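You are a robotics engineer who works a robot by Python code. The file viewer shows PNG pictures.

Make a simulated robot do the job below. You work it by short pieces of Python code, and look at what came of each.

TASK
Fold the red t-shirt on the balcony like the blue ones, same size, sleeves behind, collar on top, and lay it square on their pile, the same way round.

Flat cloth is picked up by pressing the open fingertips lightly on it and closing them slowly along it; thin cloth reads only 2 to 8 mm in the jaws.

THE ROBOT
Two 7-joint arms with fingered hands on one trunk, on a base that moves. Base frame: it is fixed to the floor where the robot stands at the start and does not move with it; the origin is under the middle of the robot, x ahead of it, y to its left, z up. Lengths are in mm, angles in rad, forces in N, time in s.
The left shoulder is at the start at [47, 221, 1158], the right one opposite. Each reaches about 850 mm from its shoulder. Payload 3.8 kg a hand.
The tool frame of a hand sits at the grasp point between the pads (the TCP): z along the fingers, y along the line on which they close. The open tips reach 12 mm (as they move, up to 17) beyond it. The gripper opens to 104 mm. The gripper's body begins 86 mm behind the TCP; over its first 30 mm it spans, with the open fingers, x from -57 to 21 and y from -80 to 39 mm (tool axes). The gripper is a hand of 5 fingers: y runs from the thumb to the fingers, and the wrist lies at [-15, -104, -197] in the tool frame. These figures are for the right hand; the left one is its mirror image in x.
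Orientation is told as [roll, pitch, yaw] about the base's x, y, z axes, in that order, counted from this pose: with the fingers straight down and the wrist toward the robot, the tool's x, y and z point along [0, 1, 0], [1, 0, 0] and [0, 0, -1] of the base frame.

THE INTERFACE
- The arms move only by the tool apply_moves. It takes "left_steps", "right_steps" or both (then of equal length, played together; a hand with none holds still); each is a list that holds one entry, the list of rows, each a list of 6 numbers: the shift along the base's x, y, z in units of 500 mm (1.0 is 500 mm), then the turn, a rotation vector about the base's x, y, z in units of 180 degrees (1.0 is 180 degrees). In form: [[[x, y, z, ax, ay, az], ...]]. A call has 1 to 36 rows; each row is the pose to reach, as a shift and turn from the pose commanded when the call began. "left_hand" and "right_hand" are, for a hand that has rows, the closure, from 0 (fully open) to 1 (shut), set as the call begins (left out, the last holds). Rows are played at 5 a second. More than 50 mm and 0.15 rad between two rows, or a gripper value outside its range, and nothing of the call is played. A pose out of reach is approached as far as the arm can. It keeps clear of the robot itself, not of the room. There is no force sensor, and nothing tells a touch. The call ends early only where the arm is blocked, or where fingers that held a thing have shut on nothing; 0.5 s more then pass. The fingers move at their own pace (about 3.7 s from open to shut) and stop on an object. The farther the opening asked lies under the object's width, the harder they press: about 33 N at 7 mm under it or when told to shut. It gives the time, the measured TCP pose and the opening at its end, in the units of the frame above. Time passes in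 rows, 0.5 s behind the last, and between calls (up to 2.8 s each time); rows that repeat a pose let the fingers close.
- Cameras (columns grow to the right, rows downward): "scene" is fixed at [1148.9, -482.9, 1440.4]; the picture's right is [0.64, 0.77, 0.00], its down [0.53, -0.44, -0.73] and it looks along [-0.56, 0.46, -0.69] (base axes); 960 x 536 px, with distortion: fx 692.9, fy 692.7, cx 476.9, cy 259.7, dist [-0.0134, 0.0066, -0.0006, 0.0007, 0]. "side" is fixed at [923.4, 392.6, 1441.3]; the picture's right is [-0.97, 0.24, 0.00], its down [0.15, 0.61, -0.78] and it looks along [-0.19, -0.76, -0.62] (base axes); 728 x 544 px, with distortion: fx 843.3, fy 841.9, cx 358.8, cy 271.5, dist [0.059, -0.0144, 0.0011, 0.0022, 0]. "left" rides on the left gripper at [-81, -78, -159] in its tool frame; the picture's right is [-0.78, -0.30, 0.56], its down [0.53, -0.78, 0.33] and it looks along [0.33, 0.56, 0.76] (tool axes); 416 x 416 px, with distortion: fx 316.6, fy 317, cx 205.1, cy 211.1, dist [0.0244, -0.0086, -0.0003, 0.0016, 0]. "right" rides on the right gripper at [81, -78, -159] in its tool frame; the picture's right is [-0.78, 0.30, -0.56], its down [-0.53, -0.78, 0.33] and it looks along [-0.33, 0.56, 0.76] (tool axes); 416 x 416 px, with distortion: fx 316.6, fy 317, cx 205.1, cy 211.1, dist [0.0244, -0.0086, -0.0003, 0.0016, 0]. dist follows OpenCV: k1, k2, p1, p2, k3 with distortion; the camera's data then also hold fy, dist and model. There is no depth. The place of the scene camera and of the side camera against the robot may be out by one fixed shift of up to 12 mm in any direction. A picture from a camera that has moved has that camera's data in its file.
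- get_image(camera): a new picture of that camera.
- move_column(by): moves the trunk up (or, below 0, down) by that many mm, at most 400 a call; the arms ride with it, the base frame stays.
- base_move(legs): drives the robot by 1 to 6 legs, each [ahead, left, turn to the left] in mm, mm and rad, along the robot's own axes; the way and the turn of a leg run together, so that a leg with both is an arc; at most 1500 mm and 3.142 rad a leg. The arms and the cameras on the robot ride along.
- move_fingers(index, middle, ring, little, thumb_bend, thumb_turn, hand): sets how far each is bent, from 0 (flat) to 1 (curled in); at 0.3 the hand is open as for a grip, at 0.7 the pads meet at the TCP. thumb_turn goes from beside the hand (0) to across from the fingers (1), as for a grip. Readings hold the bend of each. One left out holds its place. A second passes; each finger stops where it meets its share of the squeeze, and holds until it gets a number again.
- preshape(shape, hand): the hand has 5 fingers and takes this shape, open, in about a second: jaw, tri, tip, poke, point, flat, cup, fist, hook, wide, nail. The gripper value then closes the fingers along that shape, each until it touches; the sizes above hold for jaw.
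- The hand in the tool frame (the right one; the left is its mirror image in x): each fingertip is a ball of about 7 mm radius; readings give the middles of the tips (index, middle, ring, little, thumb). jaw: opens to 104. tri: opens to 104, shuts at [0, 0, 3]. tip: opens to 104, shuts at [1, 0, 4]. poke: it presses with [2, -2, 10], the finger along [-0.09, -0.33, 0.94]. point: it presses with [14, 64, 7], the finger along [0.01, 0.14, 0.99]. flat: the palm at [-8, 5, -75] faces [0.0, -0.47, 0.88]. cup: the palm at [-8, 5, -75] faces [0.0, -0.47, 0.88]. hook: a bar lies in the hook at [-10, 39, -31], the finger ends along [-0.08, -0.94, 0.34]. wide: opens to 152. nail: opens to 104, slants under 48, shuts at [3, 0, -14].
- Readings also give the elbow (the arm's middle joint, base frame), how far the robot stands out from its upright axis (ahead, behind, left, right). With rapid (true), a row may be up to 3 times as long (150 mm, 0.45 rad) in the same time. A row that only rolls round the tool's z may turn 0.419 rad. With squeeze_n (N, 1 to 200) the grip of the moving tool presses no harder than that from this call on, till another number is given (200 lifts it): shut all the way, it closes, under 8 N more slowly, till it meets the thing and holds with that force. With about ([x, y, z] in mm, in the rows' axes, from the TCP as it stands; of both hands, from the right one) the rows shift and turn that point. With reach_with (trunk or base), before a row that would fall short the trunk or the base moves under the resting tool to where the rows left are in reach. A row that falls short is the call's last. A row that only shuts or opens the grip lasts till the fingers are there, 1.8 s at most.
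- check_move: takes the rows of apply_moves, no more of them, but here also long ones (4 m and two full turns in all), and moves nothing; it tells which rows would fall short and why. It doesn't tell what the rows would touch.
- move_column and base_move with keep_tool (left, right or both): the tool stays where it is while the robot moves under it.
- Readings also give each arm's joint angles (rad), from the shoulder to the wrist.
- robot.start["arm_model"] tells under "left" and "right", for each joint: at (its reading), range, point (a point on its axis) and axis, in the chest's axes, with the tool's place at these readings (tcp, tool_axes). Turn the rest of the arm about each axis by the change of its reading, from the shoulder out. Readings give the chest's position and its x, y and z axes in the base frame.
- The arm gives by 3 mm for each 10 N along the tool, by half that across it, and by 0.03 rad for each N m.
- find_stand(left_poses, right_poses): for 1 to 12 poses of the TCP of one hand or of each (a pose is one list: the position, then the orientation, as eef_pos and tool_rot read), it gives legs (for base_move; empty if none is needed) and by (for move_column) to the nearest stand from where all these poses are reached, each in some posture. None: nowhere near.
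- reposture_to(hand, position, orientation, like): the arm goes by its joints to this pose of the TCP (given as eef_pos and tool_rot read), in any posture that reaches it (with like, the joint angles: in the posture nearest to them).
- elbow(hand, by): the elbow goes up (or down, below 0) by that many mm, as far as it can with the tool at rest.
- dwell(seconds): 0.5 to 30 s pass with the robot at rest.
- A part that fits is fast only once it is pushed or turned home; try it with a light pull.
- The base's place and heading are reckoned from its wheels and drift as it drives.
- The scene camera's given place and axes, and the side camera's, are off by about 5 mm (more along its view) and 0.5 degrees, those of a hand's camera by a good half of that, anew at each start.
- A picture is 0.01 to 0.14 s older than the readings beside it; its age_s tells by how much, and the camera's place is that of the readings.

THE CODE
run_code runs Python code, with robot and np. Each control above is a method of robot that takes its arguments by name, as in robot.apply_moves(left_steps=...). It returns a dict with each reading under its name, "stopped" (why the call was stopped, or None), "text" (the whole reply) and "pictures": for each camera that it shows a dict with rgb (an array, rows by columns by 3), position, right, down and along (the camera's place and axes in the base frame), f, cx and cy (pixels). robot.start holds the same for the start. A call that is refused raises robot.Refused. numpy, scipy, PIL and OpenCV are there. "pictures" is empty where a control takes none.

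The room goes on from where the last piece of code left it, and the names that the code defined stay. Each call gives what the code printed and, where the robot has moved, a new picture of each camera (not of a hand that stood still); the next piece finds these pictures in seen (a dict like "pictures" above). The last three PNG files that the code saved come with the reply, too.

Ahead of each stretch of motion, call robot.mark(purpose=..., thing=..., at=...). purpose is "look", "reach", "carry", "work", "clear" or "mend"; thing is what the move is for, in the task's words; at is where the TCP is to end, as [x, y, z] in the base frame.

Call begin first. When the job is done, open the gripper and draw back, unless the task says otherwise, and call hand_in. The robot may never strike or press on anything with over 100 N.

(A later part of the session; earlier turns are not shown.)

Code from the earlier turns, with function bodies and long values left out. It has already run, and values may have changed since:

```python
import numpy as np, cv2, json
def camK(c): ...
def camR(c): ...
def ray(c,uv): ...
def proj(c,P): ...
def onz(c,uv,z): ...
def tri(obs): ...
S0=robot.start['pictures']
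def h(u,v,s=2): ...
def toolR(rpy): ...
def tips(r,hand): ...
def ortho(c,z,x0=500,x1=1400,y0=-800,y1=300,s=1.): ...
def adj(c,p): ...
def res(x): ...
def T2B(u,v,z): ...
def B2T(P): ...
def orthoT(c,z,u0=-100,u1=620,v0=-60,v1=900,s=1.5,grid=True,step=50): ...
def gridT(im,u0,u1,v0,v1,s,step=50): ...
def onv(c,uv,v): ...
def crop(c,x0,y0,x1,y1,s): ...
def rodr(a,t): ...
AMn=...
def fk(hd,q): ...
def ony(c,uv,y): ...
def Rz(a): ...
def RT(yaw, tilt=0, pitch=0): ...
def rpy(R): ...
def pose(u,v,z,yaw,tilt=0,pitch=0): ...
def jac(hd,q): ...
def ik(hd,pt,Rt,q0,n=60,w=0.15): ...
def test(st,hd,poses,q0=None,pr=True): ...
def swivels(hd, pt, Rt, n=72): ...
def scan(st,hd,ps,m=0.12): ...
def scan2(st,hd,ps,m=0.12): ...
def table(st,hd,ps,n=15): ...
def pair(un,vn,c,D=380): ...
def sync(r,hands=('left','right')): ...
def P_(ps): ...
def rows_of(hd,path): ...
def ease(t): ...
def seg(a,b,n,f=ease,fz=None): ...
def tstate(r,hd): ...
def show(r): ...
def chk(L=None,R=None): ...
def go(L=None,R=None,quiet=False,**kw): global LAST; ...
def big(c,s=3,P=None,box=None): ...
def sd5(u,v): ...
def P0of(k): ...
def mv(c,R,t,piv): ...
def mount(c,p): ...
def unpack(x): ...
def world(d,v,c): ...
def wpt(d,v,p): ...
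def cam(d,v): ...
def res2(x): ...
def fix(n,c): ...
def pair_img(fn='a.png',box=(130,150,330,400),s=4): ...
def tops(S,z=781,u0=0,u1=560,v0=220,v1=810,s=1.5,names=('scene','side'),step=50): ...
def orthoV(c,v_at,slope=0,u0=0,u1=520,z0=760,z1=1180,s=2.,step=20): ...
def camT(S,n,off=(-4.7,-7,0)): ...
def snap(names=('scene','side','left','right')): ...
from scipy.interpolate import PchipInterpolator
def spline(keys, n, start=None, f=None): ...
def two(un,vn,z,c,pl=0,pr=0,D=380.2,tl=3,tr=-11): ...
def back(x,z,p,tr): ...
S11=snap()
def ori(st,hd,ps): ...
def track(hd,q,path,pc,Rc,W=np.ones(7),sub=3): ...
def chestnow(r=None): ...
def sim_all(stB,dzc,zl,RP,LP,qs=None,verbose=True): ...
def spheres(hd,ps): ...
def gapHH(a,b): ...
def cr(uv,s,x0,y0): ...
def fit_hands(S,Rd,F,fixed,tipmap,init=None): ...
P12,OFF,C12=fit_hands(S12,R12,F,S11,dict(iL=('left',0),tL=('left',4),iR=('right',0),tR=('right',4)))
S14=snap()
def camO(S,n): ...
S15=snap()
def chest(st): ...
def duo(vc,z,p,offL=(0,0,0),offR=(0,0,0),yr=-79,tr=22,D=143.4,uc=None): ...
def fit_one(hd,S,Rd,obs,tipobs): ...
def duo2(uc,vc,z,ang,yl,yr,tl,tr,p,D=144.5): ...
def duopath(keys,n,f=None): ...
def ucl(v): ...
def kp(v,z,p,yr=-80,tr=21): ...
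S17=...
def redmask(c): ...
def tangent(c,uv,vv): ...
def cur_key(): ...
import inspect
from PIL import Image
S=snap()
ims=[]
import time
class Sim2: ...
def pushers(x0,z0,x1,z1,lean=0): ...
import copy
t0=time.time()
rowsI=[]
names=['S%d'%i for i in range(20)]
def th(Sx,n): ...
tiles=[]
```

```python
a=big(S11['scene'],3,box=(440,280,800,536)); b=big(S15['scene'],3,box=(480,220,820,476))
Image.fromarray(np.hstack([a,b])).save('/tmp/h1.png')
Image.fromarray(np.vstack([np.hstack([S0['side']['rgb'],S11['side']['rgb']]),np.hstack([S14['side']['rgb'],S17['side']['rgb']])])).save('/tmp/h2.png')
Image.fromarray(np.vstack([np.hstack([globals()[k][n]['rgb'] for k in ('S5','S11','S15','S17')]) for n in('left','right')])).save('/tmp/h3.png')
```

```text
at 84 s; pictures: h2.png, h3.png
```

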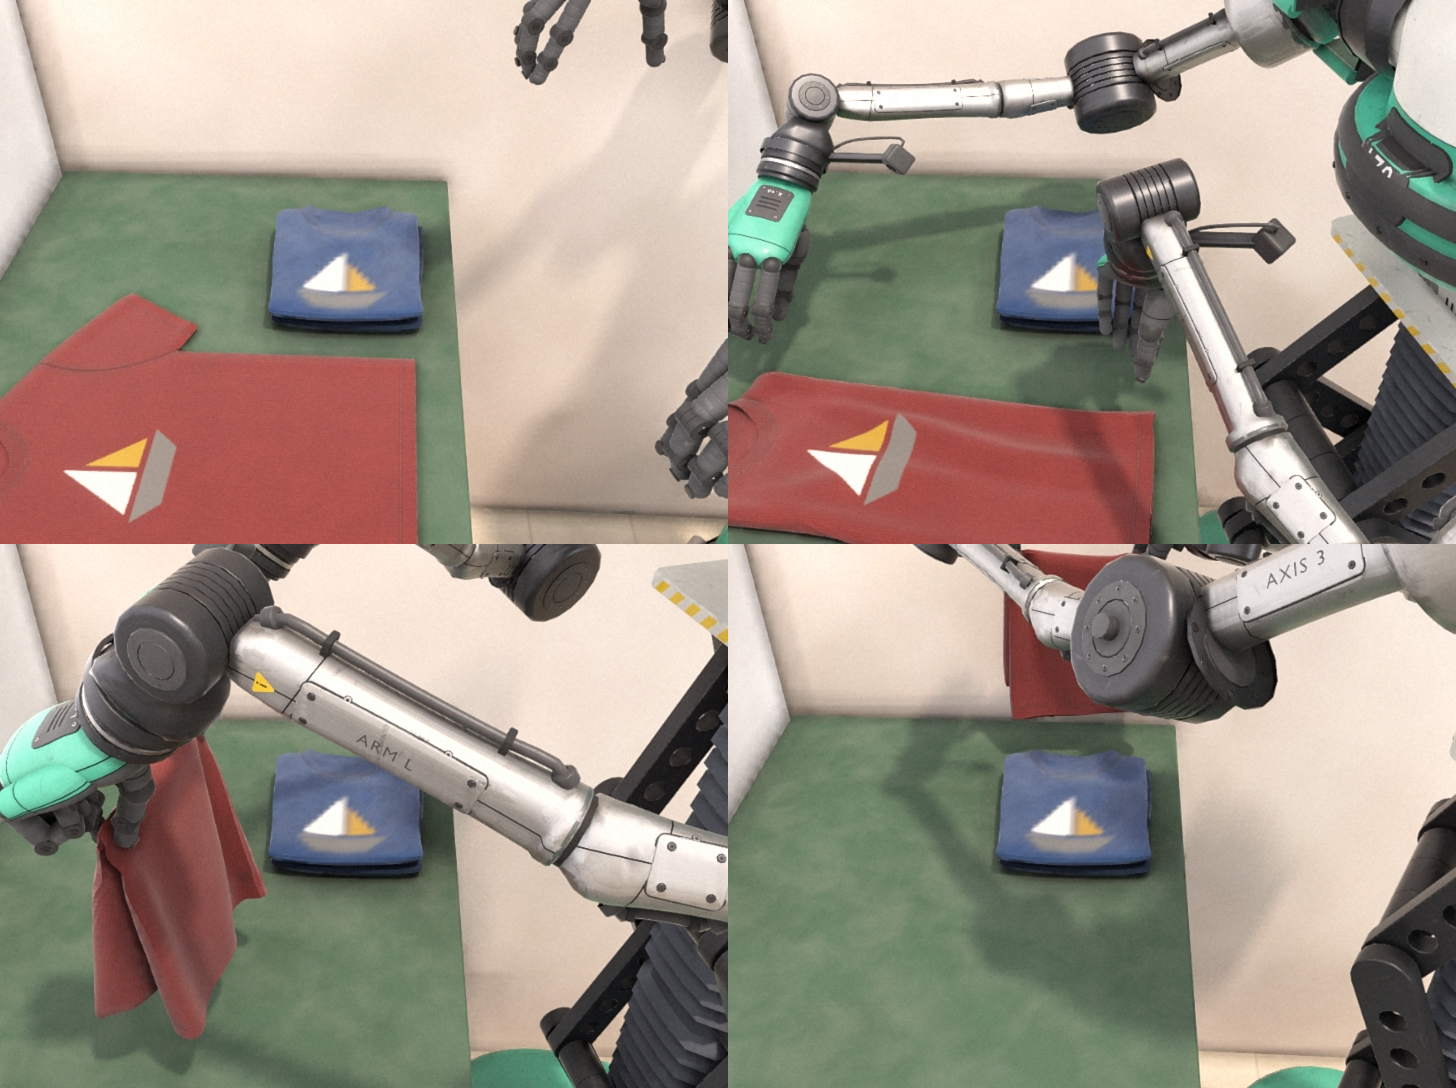

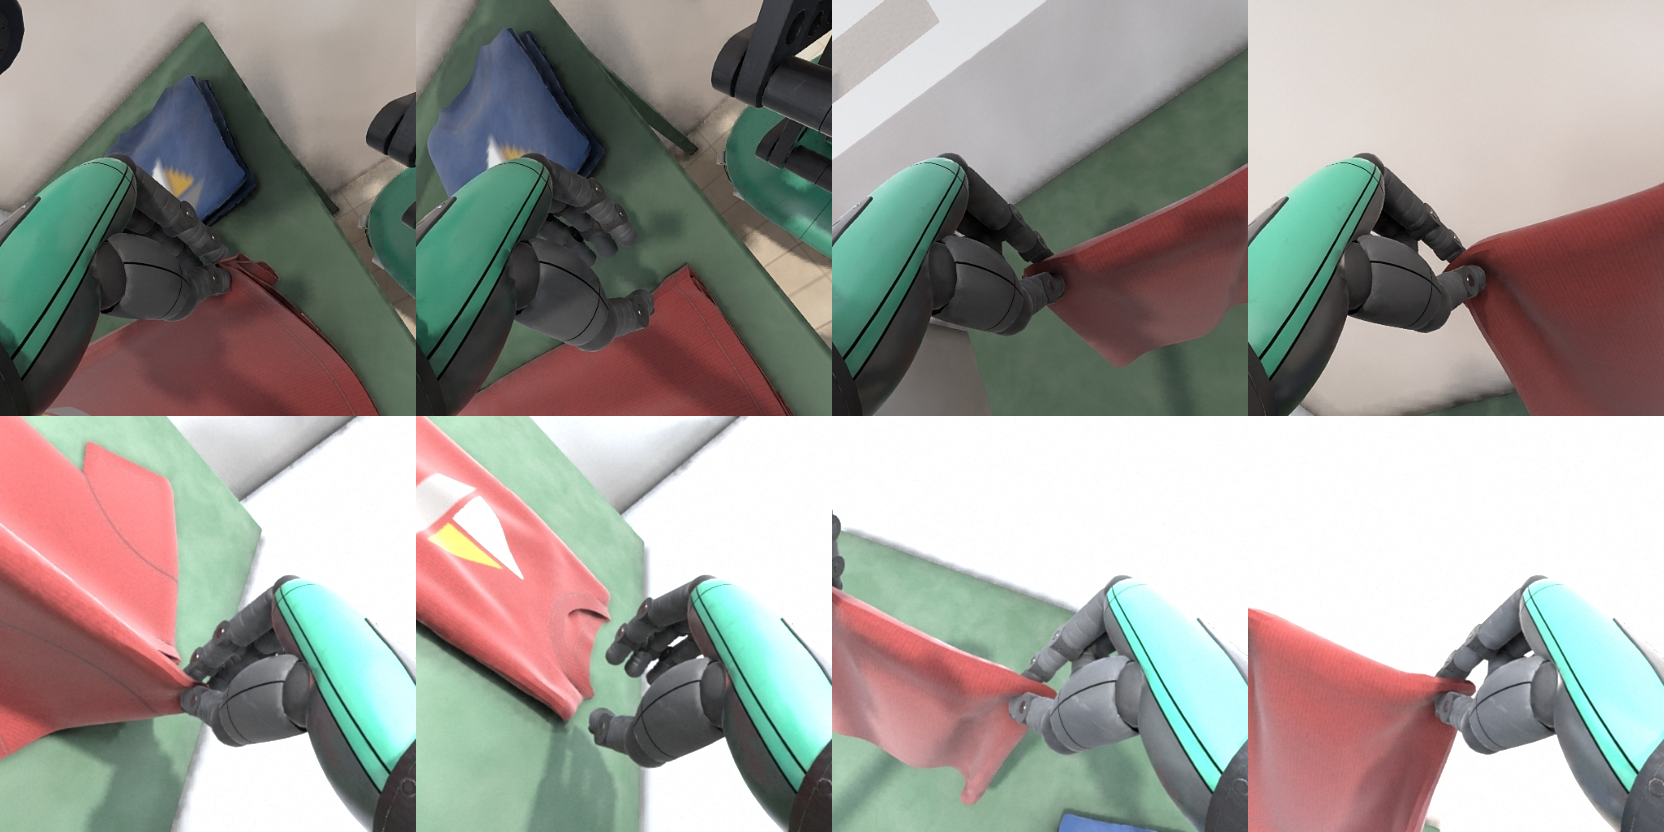

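```python
Image.fromarray(np.hstack([big(S11['left'],6,box=(220,245,370,395)),big(S11['right'],6,box=(60,165,210,315))])).save('/tmp/z1.png')
Image.fromarray(np.hstack([big(S14['side'],4,box=(70,250,290,510)),big(S15['scene'],4,box=(520,230,780,490))])).save('/tmp/z2.png')
Image.fromarray(np.hstack([big(S['scene'],5,box=(270,436,440,536)),cv2.resize(big(S['right'],5,box=(170,210,270,320)),(455,500))])).save('/tmp/z3.png')
```

```text
at 84 s; pictures: z1.png, z2.png, z3.png
```

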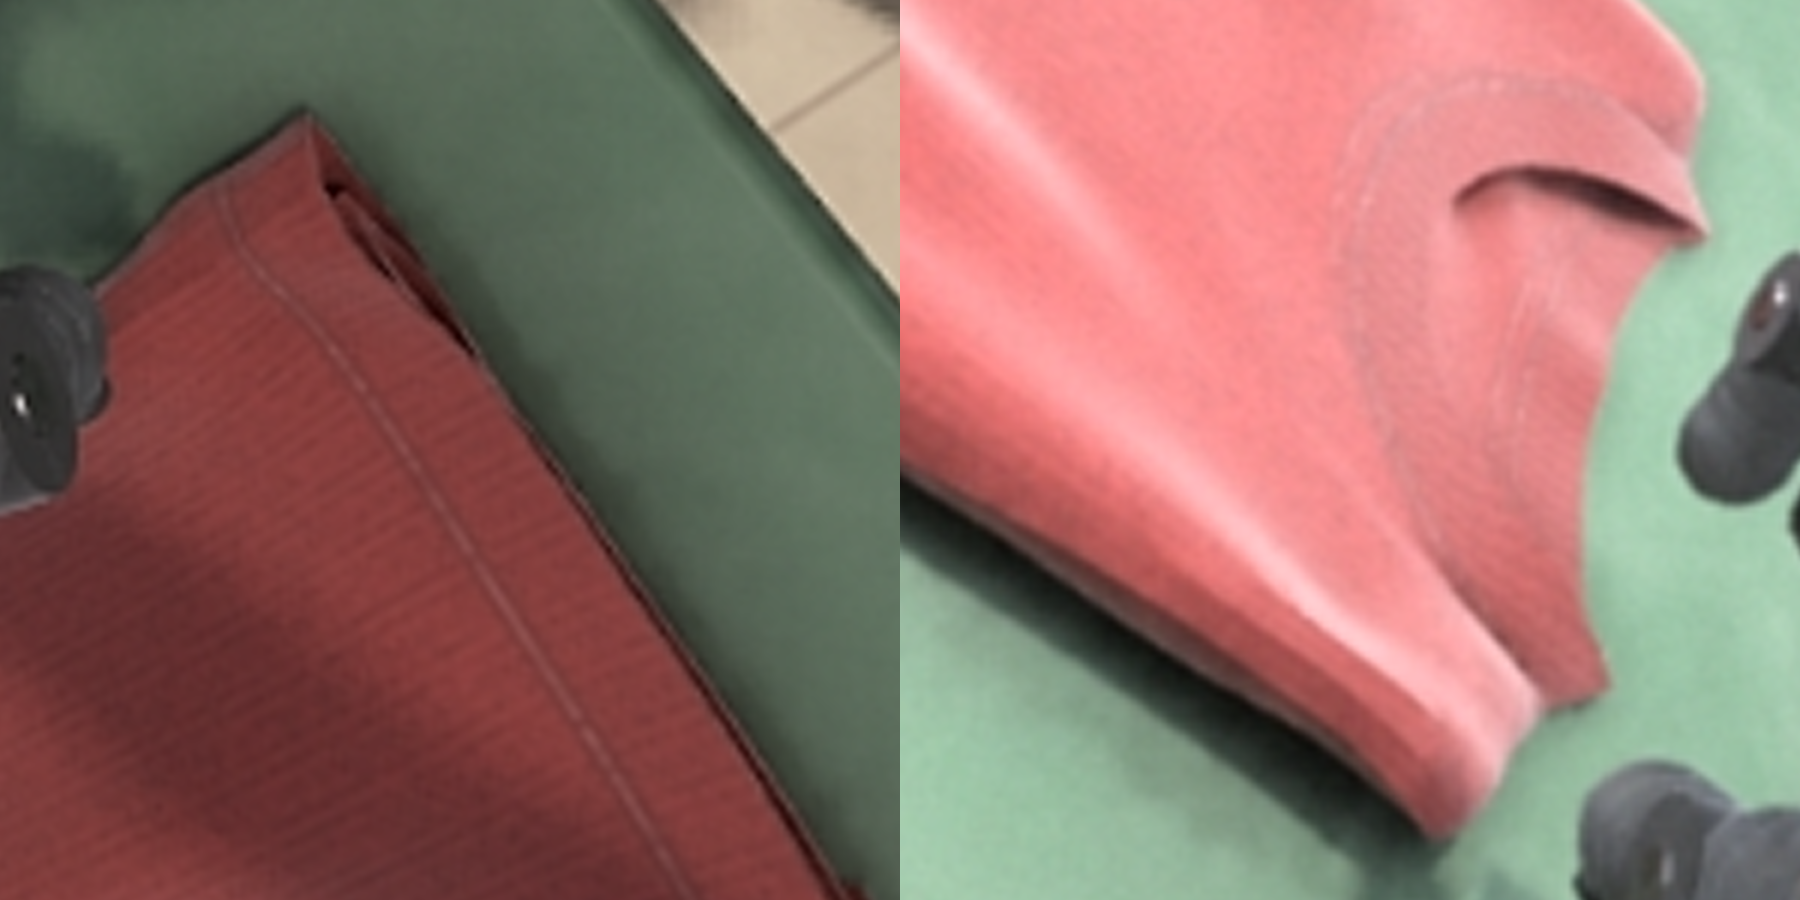

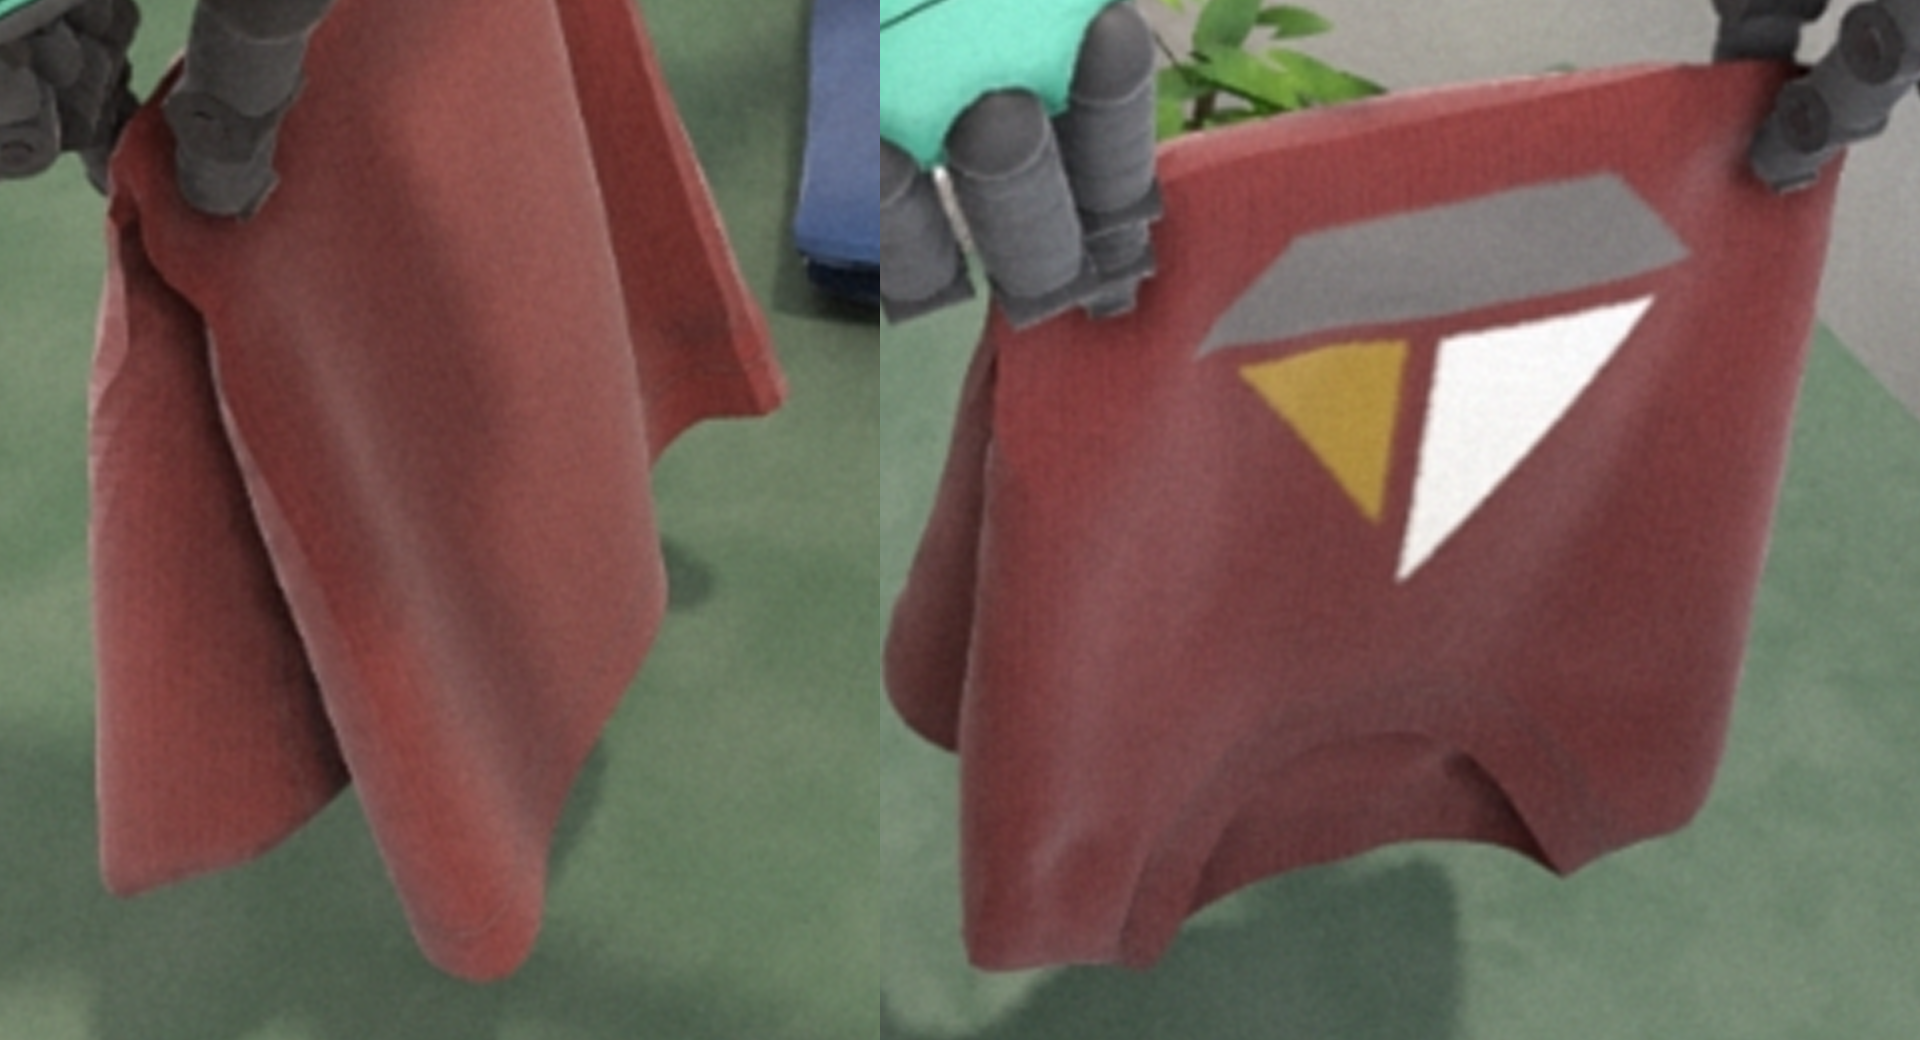

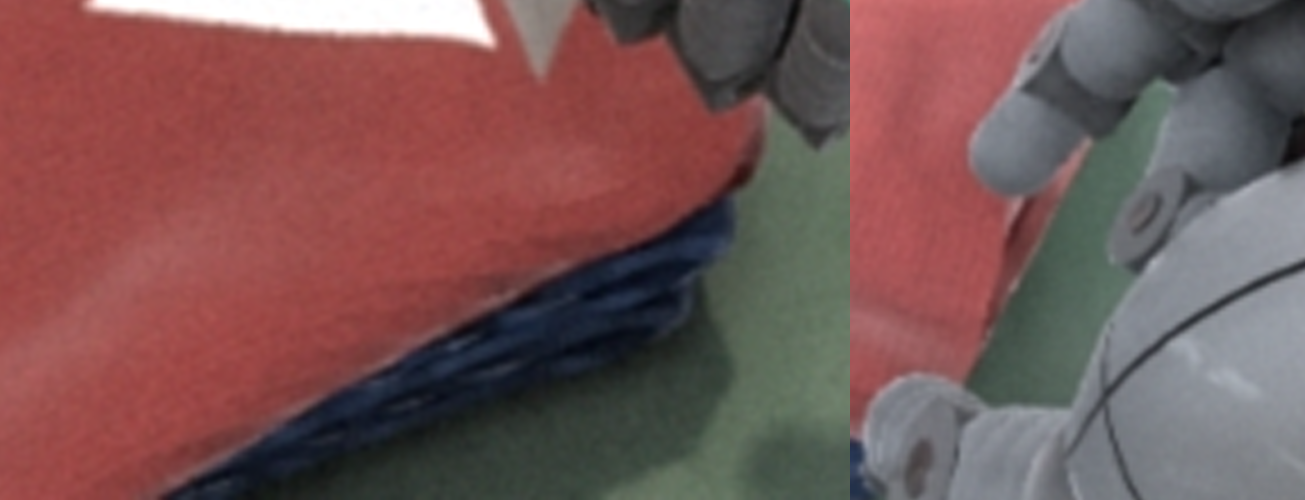

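```python
a=orthoT(fix('side',S0['side']),780,0,540,230,830,s=1.4); b=orthoT(fix('scene',S0['scene']),780,0,540,230,830,s=1.4)
Image.fromarray(np.hstack([a,b])).save('/tmp/flat.png')
import os; print(os.cpu_count())
```

```text
2
at 84 s; pictures: flat.png
```

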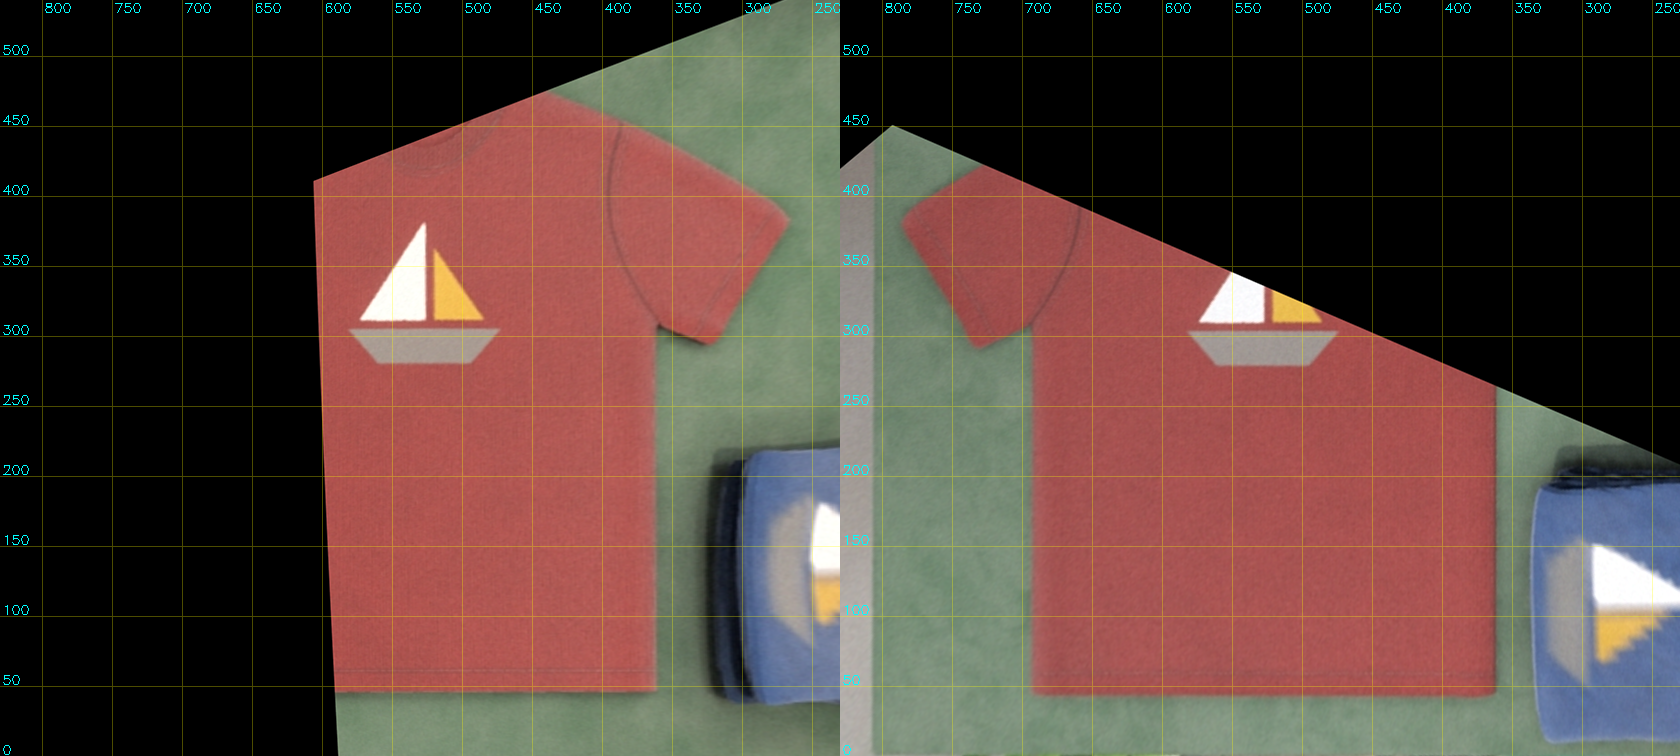

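```python
import scipy.sparse as sps
from scipy.spatial import Delaunay,cKDTree
from PIL import ImageDraw
HALF=[(0,0),(165,0),(165,261),(205,247),(262,338),(142,406),(88,428),(48,450),(28,436),(0,432)]
POLY=np.array(HALF+[(-a,b) for a,b in HALF[-2:0:-1]],np.float32)
def mkmesh(hh=13.):
    B=[]
    for a,b in zip(POLY,np.roll(POLY,-1,0)):
        n=max(1,int(round(np.linalg.norm(b-a)/hh))); B+=[a+(b-a)*i/n for i in range(n)]
    G=[(i*hh*.9,j*hh+(i%2)*hh/2) for i in range(-30,31) for j in range(40)]
    G=[g for g in G if cv2.pointPolygonTest(POLY,(float(g[0]),float(g[1])),True)>.55*hh]
    X=np.array(B+G,float); T=Delaunay(X).simplices
    cr2=lambda a,b:a[:,0]*b[:,1]-a[:,1]*b[:,0]
    A=cr2(X[T[:,1]]-X[T[:,0]],X[T[:,2]]-X[T[:,0]])/2; T[A<0]=T[A<0][:,::-1]
    T=T[(np.abs(A)>5)&np.array([cv2.pointPolygonTest(POLY,tuple(map(float,c)),True)>.5 for c in X[T].mean(1)])]
    return X,T,np.abs(cr2(X[T[:,1]]-X[T[:,0]],X[T[:,2]]-X[T[:,0]])/2)
dt_=lambda a,b:np.einsum('ij,ij->i',a,b)
class Cloth:
    def __init__(s,Lg=16,mu=.8,mub=.6,muf=1.2,t=4.,ks=14000):
        s.X,s.T,A=mkmesh(); X,T=s.X,s.T; n=s.n=len(X); s.mu,s.mub,s.muf,s.t,s.ks=mu,mub,muf,t,ks
        s.a=np.bincount(T.ravel(),np.repeat(A/3,3),n); s.m=np.maximum(s.a,120)[:,None]/9810; s.dt=6e-4
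        E={}
        for k,tr in enumerate(T):
            for i in range(3): E.setdefault(tuple(sorted((tr[i],tr[(i+1)%3]))),[]).append((k,tr[(i+2)%3]))
        s.E=np.array(list(E)); ne=len(s.E); s.D=sps.csr_matrix((np.tile([-1.,1],ne),(np.repeat(np.arange(ne),2),s.E.ravel())),(ne,n)); s.DT=s.D.T.tocsr(); s.L0=np.linalg.norm(s.D@X,axis=1)
        cot=lambda a,b:a@b/abs(a[0]*b[1]-a[1]*b[0]); r_,c_,v_=[],[],[]; q=0
        for (i,j),f in E.items():
            if len(f)<2: continue
            k,l=f[0][1],f[1][1]; e0=X[j]-X[i]; c1,c2,c3,c4=cot(e0,X[k]-X[i]),cot(e0,X[l]-X[i]),cot(-e0,X[k]-X[j]),cot(-e0,X[l]-X[j])
            w=np.sqrt(1/(A[f[0][0]]+A[f[1][0]])); r_+=[q]*4; c_+=[i,j,k,l]; v_+=list(w*np.array([c3+c4,c1+c2,-c1-c3,-c2-c4])); q+=1
        K=sps.csr_matrix((v_,(r_,c_)),(q,n)); s.Q=(K.T@K*Lg**3).tocsr(); s.Lap=(s.DT@s.D*1.2).tocsr()
        s.Sm=sps.vstack([sps.eye(n),abs(s.D)/2]).tocsr(); s.v=np.zeros((n,3)); s.k=0; s.hs=np.zeros((2*n,3)); s.hb=np.zeros((n,3)); s.pile=False; s.key=np.zeros(0,int); s.hc=np.zeros((0,3)); s.hf={}
        s.Xc=X[T].mean(1)
    def strip(s,W=176):
        X=s.X; x=np.zeros((s.n,3)); x[:,1]=450-X[:,1]+110
        for sg,zf in((-1,6.3),(1,2.1)):
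            a=W/2-9; P=[(0,10.6),(40,10.6),(a,16)]+[(a+7*np.sin(q),9.1+7*np.cos(q)) for q in np.linspace(.3,np.pi,10)]+[(a-15,2.1),(a-40,zf),(-200,zf)]
            P=np.array(P); d=np.r_[0,np.cumsum(np.linalg.norm(np.diff(P,axis=0),axis=1))]; m=X[:,0]*sg>=0
            x[m,0]=130+sg*np.interp(abs(X[m,0]),d,P[:,0]); x[m,2]=np.interp(abs(X[m,0]),d,P[:,1])
        s.x=x
    def mat(s,pts):
        M=sps.lil_matrix((len(pts),s.n))
        for i,p in enumerate(pts):
            for k in np.argsort(np.linalg.norm(s.Xc-p,axis=1))[:6]:
                b=np.linalg.solve(np.vstack([s.X[s.T[k]].T,np.ones(3)]),np.r_[p,1])
                if b.min()>-1e-6: break
            M[i,s.T[k]]=b
        return M.tocsr()
    def refresh(s):
        x,T=s.x,s.T; s.hs[:]=0; s.hs[s.key]=s.hc
        if s.k%24==0 or not hasattr(s,'cI'):
            pr=cKDTree(x).sparse_distance_matrix(cKDTree(x[T].mean(1)),13.,output_type='ndarray'); I,J=pr['i'],pr['j']; ok=np.linalg.norm(s.X[I]-s.Xc[J],axis=1)>17; s.cI,s.cJ=I[ok],J[ok]
        I,J=s.cI,s.cJ; a=x[T[:,0]]; e1=x[T[:,1]]-a; e2=x[T[:,2]]-a; fn=np.cross(e1,e2); A2=dt_(fn,fn)[:,None]; g1=np.cross(e2,fn)/A2; g2=np.cross(fn,e1)/A2
        vn=np.stack([np.bincount(T.ravel(),np.repeat(fn[:,i],3),s.n) for i in range(3)],1)
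        d=x[I]-a[J]; b1=dt_(d,g1[J]); b2=dt_(d,g2[J]); ok=(b1>-.4)&(b2>-.4)&(b1+b2<1.4); I,J,d,b1,b2=I[ok],J[ok],d[ok],b1[ok],b2[ok]
        b=np.maximum(np.c_[1-b1-b2,b1,b2],0); b/=b.sum(1)[:,None]; d=d-b[:,1:2]*e1[J]-b[:,2:]*e2[J]; D=np.sqrt(dt_(d,d))+1e-9
        c=np.nonzero(D<s.t+2)[0]; c=c[np.argsort(D[c])]; key,ix=np.unique(2*I[c]+(dt_(d[c],vn[I[c]])>0),return_index=True); c=c[ix]; m=len(c)
        s.key=key; s.hc=s.hs[key]; s.cn=d[c]/D[c,None]
        s.C=sps.csr_matrix((np.c_[np.ones(m),-b[c]].ravel(),np.c_[I[c],T[J[c]]].ravel(),np.arange(m+1)*4),(m,s.n)); s.CT=s.C.T
    @staticmethod
    def fr(hh,dv,nn,N,mu):
        hh=hh+dv; hh-=nn*dt_(hh,nn)[:,None]; return hh*np.minimum(1,mu*N/(np.sqrt(dt_(hh,hh))+1e-9))[:,None]
    def run(s,Tt,M=None,tg=None,caps=None,air=4):
        ns=int(Tt/s.dt); dt=s.dt
        if M is not None: MT=M.T.tocsr(); TG=np.array([tg(a) for a in np.linspace(0,1,101)])
        if caps: CP=np.array([caps(a) for a in np.linspace(0,1,101)])
        for it in range(ns):
            x,v=s.x,s.v; al=it/ns*100; i0=int(al); al-=i0
            if s.k%8==0: s.refresh()
            e=s.D@x; L=np.sqrt(dt_(e,e)); F=-(s.DT@(e*(s.ks*(1-s.L0/L))[:,None]))-s.Q@x-s.Lap@v*.25; F[:,2]-=s.a
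            N=np.maximum(s.t-dt_(s.C@x,s.cn),0)*2500; s.hc=s.fr(s.hc,(s.C@v)*(dt*1500),s.cn,N,s.mu); F+=s.CT@(s.cn*N[:,None]-s.hc)
            nn=np.zeros((s.n,3)); nn[:,2]=1; g=x[:,2].copy()
            if s.pile:
                q=x-np.clip(x,(49,128,-50),(211,324,29)); D=np.sqrt(dt_(q,q))+1e-9; m=D-7<g; g[m]=D[m]-7; nn[m]=q[m]/D[m,None]
            N=np.maximum(s.t/2-g,0)*4000; s.hb=s.fr(s.hb,v*(dt*2500),nn,N,s.mub); F+=nn*N[:,None]-s.hb
            if M is not None: F+=MT@((TG[i0]+(TG[i0+1]-TG[i0])*al-M@x)*15000)
            if caps:
                cp=CP[i0]+(CP[i0+1]-CP[i0])*al; cv_=(CP[i0+1]-CP[i0])/(Tt/100)
                if it%8==0:
                    xs=s.Sm@x; Is,Ks=[],[]
                    for k_,(a,b) in enumerate(cp):
                        u=np.clip((xs-a)@(b-a)/((b-a)@(b-a)),0,1); I=np.nonzero(np.linalg.norm(xs-a-u[:,None]*(b-a),axis=1)<12)[0]; Is.append(I); Ks.append(np.full(len(I),k_))
                    if it: s.hf=dict(zip(zip(If,Kf),hf))
                    If,Kf=np.concatenate(Is),np.concatenate(Ks); hf=np.array([s.hf.get(kk,(0,0,0)) for kk in zip(If,Kf)],float).reshape(-1,3); Sf=s.Sm[If]; SfT=Sf.T
                if len(If):
                    a=cp[Kf,0]; e=cp[Kf,1]-a; d=Sf@x-a; u=np.clip(dt_(d,e)/dt_(e,e),0,1)[:,None]; d=d-u*e; D=np.sqrt(dt_(d,d))+1e-9; nn=d/D[:,None]; N=np.maximum(7+s.t/2-D,0)*3000
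                    hf=s.fr(hf,(Sf@v-cv_[Kf,0]*(1-u)-cv_[Kf,1]*u)*(dt*2000),nn,N,s.muf); F+=SfT@(nn*N[:,None]-hf)
            s.v=(v+F/s.m*dt)*(1-air*dt); s.x=x+s.v*dt; s.k+=1
    def rep(s):
        x,X=s.x,s.X; top=X[:,1]>235
        return 'Wc %.0f (%.0f..%.0f) Wh %.0f L %.0f H %.0f'%(np.ptp(x[top,0])+s.t,x[top,0].min(),x[top,0].max(),np.ptp(x[~top,0])+s.t,np.ptp(x[:,1])+s.t,x[:,2].max()+s.t/2-36*s.pile)
    def draw(s,txt='',view='top'):
        im=np.full((420,300,3),255,np.uint8); x=s.x; T=s.T
        col=np.where((abs(s.Xc[:,0])<88)[:,None],(220,70,70),np.where((s.Xc[:,0]>0)[:,None],(70,170,70),(230,170,40)))*np.where(s.Xc[:,1]>225,1,.6)[:,None]
        fn=np.cross(x[T[:,1]]-x[T[:,0]],x[T[:,2]]-x[T[:,0]]); fn/=np.linalg.norm(fn,axis=1)[:,None]
        if view=='top': p=np.c_[x[:,0]+20,x[:,1]-70]; dep=x[:,2]; sh=abs(fn@np.array([.5,.3,.81]))
        else: p=np.c_[x[:,0]+20,x[:,2].max()-x[:,2]+25]; dep=x[:,1]*(-1 if view=='front' else 1); sh=abs(fn@np.array([.5,.81,.3]))
        if view=='top': cv2.rectangle(im,(62,51),(238,261),(120,140,230),-1)
        for k in np.argsort(dep[T].mean(1)): cv2.fillConvexPoly(im,(p[T[k]]*4).astype(np.int32),tuple(float(c) for c in col[k]*(.3+.7*sh[k])),shift=2)
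        if view=='top':
            for y0,vv in((345,160),(410,220)):
                for k in np.nonzero((x[T,1].min(1)<vv)&(x[T,1].max(1)>vv))[0]:
                    q=[x[a]+(x[b]-x[a])*(vv-x[a,1])/(x[b,1]-x[a,1]) for a,b in zip(T[k],np.roll(T[k],1)) if (x[a,1]-vv)*(x[b,1]-vv)<0]
                    if len(q)==2: cv2.line(im,*[(int(a[0]+20),int(y0+36*s.pile-a[2])) for a in q],tuple(float(c) for c in col[k]),2)
        cv2.putText(im,txt,(2,12),0,.4,(0,0,0)); cv2.putText(im,s.rep(),(2,26),0,.4,(0,0,0)); return im
def keyf(keys,sm=True):
    sp=PchipInterpolator([k[0] for k in keys],np.array([k[1] for k in keys],float)); t1=keys[-1][0]
    return lambda a: sp(t1*(a*a*(3-2*a) if sm else a))
t0=time.time(); c0=Cloth(); c0.strip(); print(c0.n); c0.run(.5,air=15); print(c0.rep(),time.time()-t0)
Image.fromarray(c0.draw()).save('/tmp/sim.png')
```

```text
1086
Wc 178 (43..217) Wh 181 L 454 H 17 0.4848804473876953
at 84 s; pictures: sim.png
```

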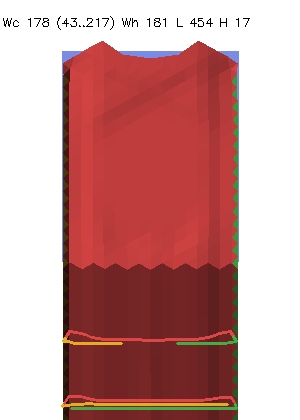

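```python
def pinchM(c,xp,y0=225,b=20,W=176):
    xf=W+4-xp; pts=[]
    for sg in(1,-1):
        pts+=[(sg*xp,y0+b),(sg*xf,y0+b),(sg*xf,y0-b),(sg*xp,y0-b)]
    return c.mat(np.array(pts,float))
def pin_t(uc,v,z,D,ang,tilt=0):
    # ang: 0 = hanging straight, 90 = lying toward the wall
    n=np.array([0,-np.cos(np.radians(ang)),np.sin(np.radians(ang))])
    return np.array([np.array([uc+sg*D/2,v,z])+n*o for sg in(1,-1) for o in(5.5,1.9,-1.9,-5.5)])
def hang(c,xp=72):
    M=pinchM(c,xp); p0=M@c.x
    c.run(.6,M,lambda a:p0+(pin_t(130,335,8,2*xp,0)-p0)*a+np.array([0,0,25*np.sin(np.pi*a)])*0+np.array([0,0,0])) if False else None
    Mm=c.mat(np.array([(sg*x_,225.) for sg in(1,-1) for x_ in(xp,180-xp)])); q0=Mm@c.x
    c.run(.6,Mm,lambda a:q0+np.array([0,0,70*a])); p0=M@c.x
    c.run(.4,M,lambda a:p0+(pin_t(130,335,60,2*xp,0)-p0)*a)
    f=keyf([(0,(335,60)),(1,(335,260))]); c.run(1.6,M,lambda a:pin_t(130,*f(a),2*xp,0))
    f=keyf([(0,(335,260)),(1,(140,260))]); c.run(1.4,M,lambda a:pin_t(130,*f(a),2*xp,0)); c.run(.6,M,lambda a:pin_t(130,140,260,2*xp,0))
    return M
def land(c,M,D,keys=None,T=2.4):
    c.pile=True
    f=keyf(keys or [(0,(140,260,0,D)),(.2,(145,236,0,D)),(.6,(235,170,15,D)),(1,(300,58,30,D)),(1.15,(316,58,30,D))]); c.run(T,M,lambda a:pin_t(130,f(a)[0],f(a)[1],f(a)[3],f(a)[2]))
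    c.run(.7,air=8)
t0=time.time(); c=copy.deepcopy(c0); M=hang(c); cH=copy.deepcopy(c); ims=[c.draw('hang','front'),c.draw('hang','back')]
land(c,M,144); ims.append(c.draw('landed')); cL=c
print(time.time()-t0); Image.fromarray(np.hstack(ims)).save('/tmp/sim.png')
```

```text
7.314930200576782
at 84 s; pictures: sim.png
```

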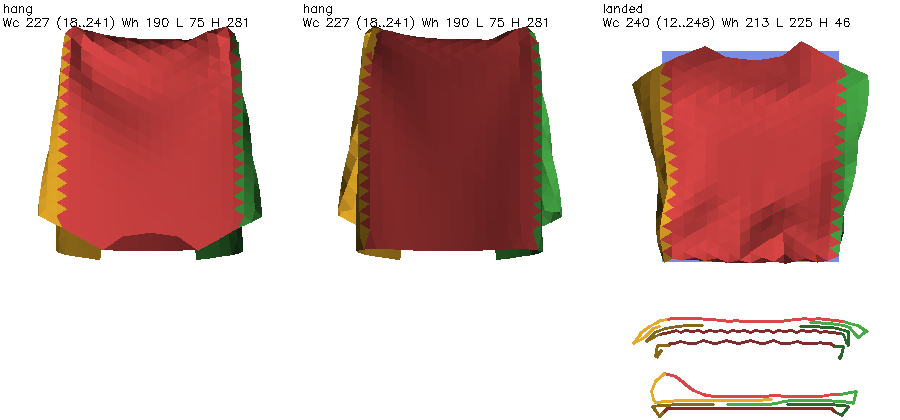

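```python
t0=time.time(); rows_=[]; BASE={}
K2=lambda D:[(0,(140,262,0,D)),(.15,(142,245,0,D)),(.35,(185,222,5,D)),(.65,(265,160,20,D)),(1,(312,58,30,D)),(1.12,(320,58,30,D))]
for Lg in (10,12.5):
    cs=Cloth(Lg=Lg); cs.strip(); cs.run(.5,air=15); ims=[]
    for xp in (72,45):
        c=copy.deepcopy(cs); M=hang(c,xp); ims+=[c.draw(f'Lg{Lg} xp{xp} hang','front')]
        land(c,M,2*xp,K2(2*xp)); ims.append(c.draw('landed')); BASE[Lg,xp]=c
    rows_.append(np.hstack([cs.draw()]+ims))
print(time.time()-t0); Image.fromarray(np.vstack(rows_)).save('/tmp/sim.png')
```

```text
32.45245552062988
at 84 s; pictures: sim.png
```

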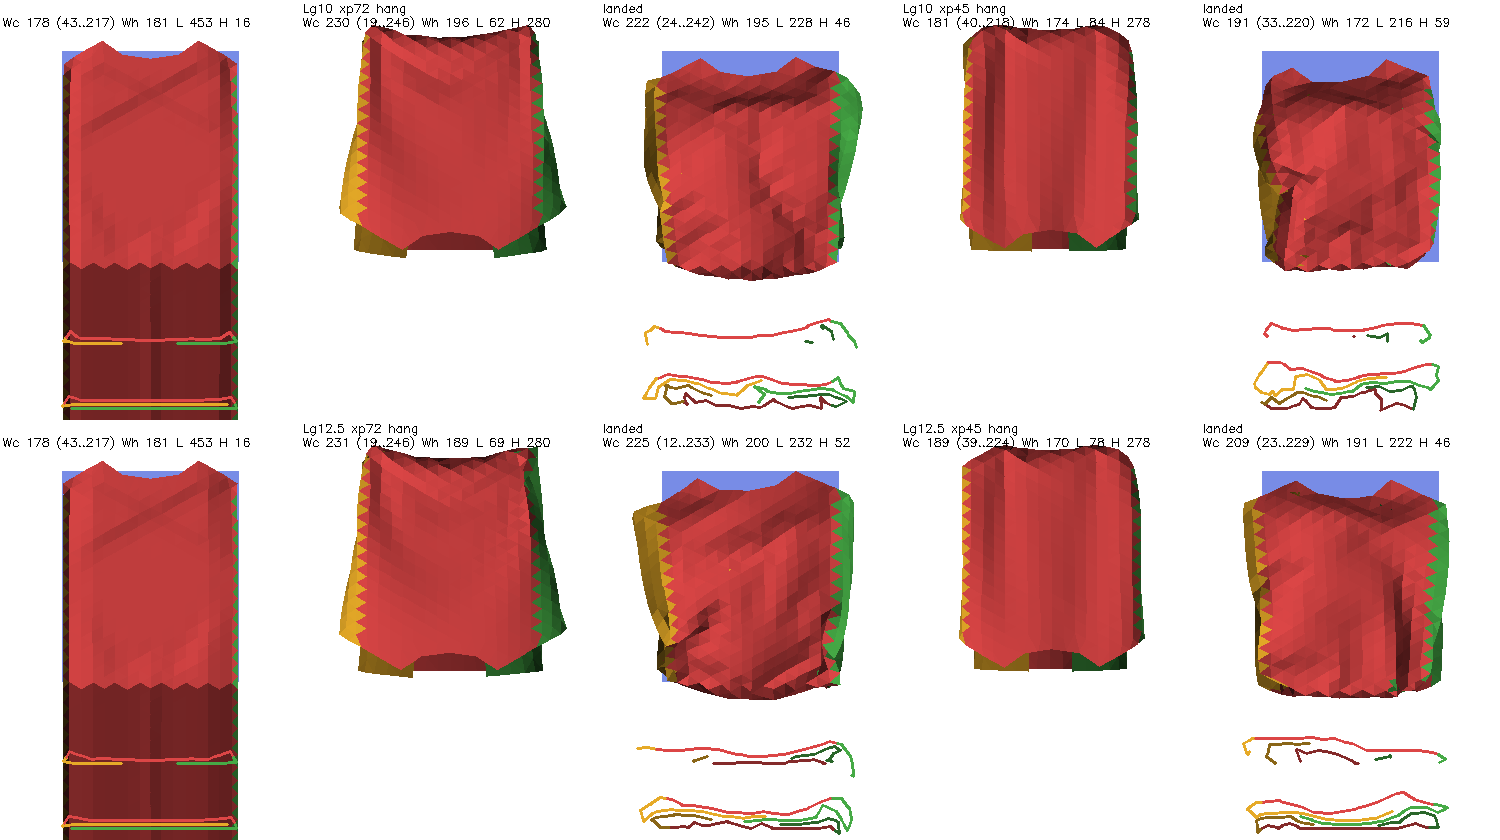

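```python
def run2(s,Tt,M=None,tg=None,caps=None,air=4):
    ns=int(Tt/s.dt); dt=s.dt
    if M is not None: MT=M.T.tocsr(); TG=np.array([tg(a) for a in np.linspace(0,1,101)])
    if caps: CP=np.array([caps(a) for a in np.linspace(0,1,101)])
    for it in range(ns):
        x,v=s.x,s.v; al=it/ns*100; i0=int(al); al-=i0
        if s.k%8==0: s.refresh()
        e=s.D@x; L=np.sqrt(dt_(e,e)); F=-(s.DT@(e*(s.ks*(1-s.L0/L))[:,None]))-s.Q@x-s.Lap@v*.6; F[:,2]-=s.a
        cv=s.C@v; pen=s.t-dt_(s.C@x,s.cn); N=np.maximum(pen*1200-dt_(cv,s.cn)*1.2*(pen>0),0); s.hc=s.fr(s.hc,cv*(dt*700),s.cn,N,s.mu); F+=s.CT@(s.cn*N[:,None]-s.hc)
        nn=np.zeros((s.n,3)); nn[:,2]=1; g=x[:,2].copy()
        if s.pile:
            q=x-np.clip(x,(49,128,-50),(211,324,29)); D=np.sqrt(dt_(q,q))+1e-9; m=D-7<g; g[m]=D[m]-7; nn[m]=q[m]/D[m,None]
        pen=s.t/2-g; N=np.maximum(pen*3000-dt_(v,nn)*3*(pen>0),0); s.hb=s.fr(s.hb,v*(dt*2000),nn,N,s.mub); F+=nn*N[:,None]-s.hb
        if M is not None: F+=MT@((TG[i0]+(TG[i0+1]-TG[i0])*al-M@x)*12000)
        if caps:
            cp=CP[i0]+(CP[i0+1]-CP[i0])*al; cv_=(CP[i0+1]-CP[i0])/(Tt/100)
            if it%8==0:
                xs=s.Sm@x; Is,Ks=[],[]
                for k_,(a,b) in enumerate(cp):
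                    u=np.clip((xs-a)@(b-a)/((b-a)@(b-a)),0,1); I=np.nonzero(np.linalg.norm(xs-a-u[:,None]*(b-a),axis=1)<12)[0]; Is.append(I); Ks.append(np.full(len(I),k_))
                if it: s.hf=dict(zip(zip(If,Kf),hf))
                If,Kf=np.concatenate(Is),np.concatenate(Ks); hf=np.array([s.hf.get(kk,(0,0,0)) for kk in zip(If,Kf)],float).reshape(-1,3); Sf=s.Sm[If]; SfT=Sf.T
            if len(If):
                a=cp[Kf,0]; e=cp[Kf,1]-a; d=Sf@x-a; u=np.clip(dt_(d,e)/dt_(e,e),0,1)[:,None]; d=d-u*e; D=np.sqrt(dt_(d,d))+1e-9; nn=d/D[:,None]; N=np.maximum(7+s.t/2-D,0)*1500
                hf=s.fr(hf,(Sf@v-cv_[Kf,0]*(1-u)-cv_[Kf,1]*u)*(dt*1000),nn,N,s.muf); F+=SfT@(nn*N[:,None]-hf)
        s.v=(v+F/s.m*dt)*(1-air*dt); s.x=x+s.v*dt; s.k+=1
Cloth.run=run2
t0=time.time(); rows_=[]
K3=lambda D:[(0,(140,262,0,D)),(.1,(135,262,0,D)),(.25,(150,250,3,D)),(.45,(215,222,10,D)),(.72,(285,150,20,D)),(1,(316,58,30,D)),(1.08,(322,58,30,D))]
for Lg in (13,17):
    cs=Cloth(Lg=Lg,t=4.5); cs.dt=5e-4; cs.strip(); cs.run(.5,air=15); ims=[]
    for xp in (62,45):
        c=copy.deepcopy(cs); M=hang(c,xp); ims+=[c.draw(f'Lg{Lg} xp{xp} hang','front')]; BASE['h',Lg,xp]=(copy.deepcopy(c),M)
        land(c,M,2*xp,K3(2*xp)); ims.append(c.draw('landed')); BASE[Lg,xp]=c; print(np.abs(c.v).mean())
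    rows_.append(np.hstack(ims))
print(time.time()-t0); Image.fromarray(np.vstack(rows_)).save('/tmp/sim.png')
```

```text
4.697604559549562
2.1096085217944958
5.822321817544598
0.6648163350928246
39.382147789001465
at 84 s; pictures: sim.png
```

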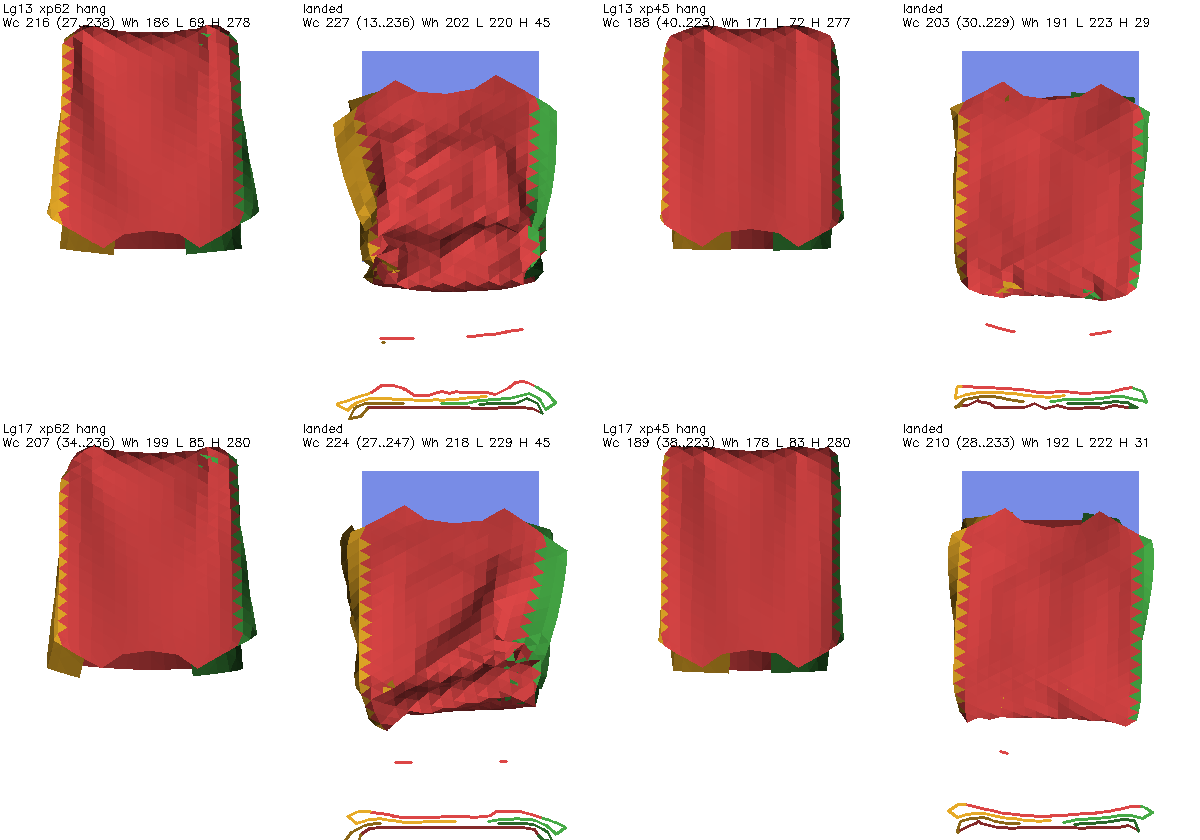

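```python
def recentre(c):
    c=copy.deepcopy(c); c.x[:,1]+=112-c.x[:,1].min(); c.x[:,2]+=10; c.v[:]=0; c.hb[:]=0; c.run(.6,air=12); return c
def forks(xs,z,vs=(160,220),tap=.7,lean=0):
    # xs: half width of the first prong's centre line
    out=[]
    for sg in(1,-1):
        for i,vv in enumerate(vs):
            xx=xs if i==0 else 112-(112-xs)*tap
            p=np.array([130+sg*xx,vv,z]); out.append((p,p+60*np.array([-sg*np.sin(np.radians(lean)),0,np.cos(np.radians(lean))])))
    return out
t0=time.time(); rows_=[]; ST={}
for Lg in (17,):
    cs=recentre(BASE[Lg,45]); ST[Lg]=cs; ims=[cs.draw('start')]
    for xe in (75,55,35):
        c=copy.deepcopy(cs); f=keyf([(0,(118,49)),(1,(xe,54))]); c.run(1.5,caps=lambda a:forks(*f(a))); ims.append(c.draw(f'push {xe}'))
        f=keyf([(0,(xe,54)),(1,(120,58))]); c.run(1.,caps=lambda a:forks(*f(a))); c.run(.4,air=8); ims.append(c.draw('after'))
    rows_.append(np.hstack(ims))
print(time.time()-t0); Image.fromarray(np.vstack(rows_)).save('/tmp/sim.png')
```

```text
17.107340097427368
at 84 s; pictures: none, as the robot has not moved
```

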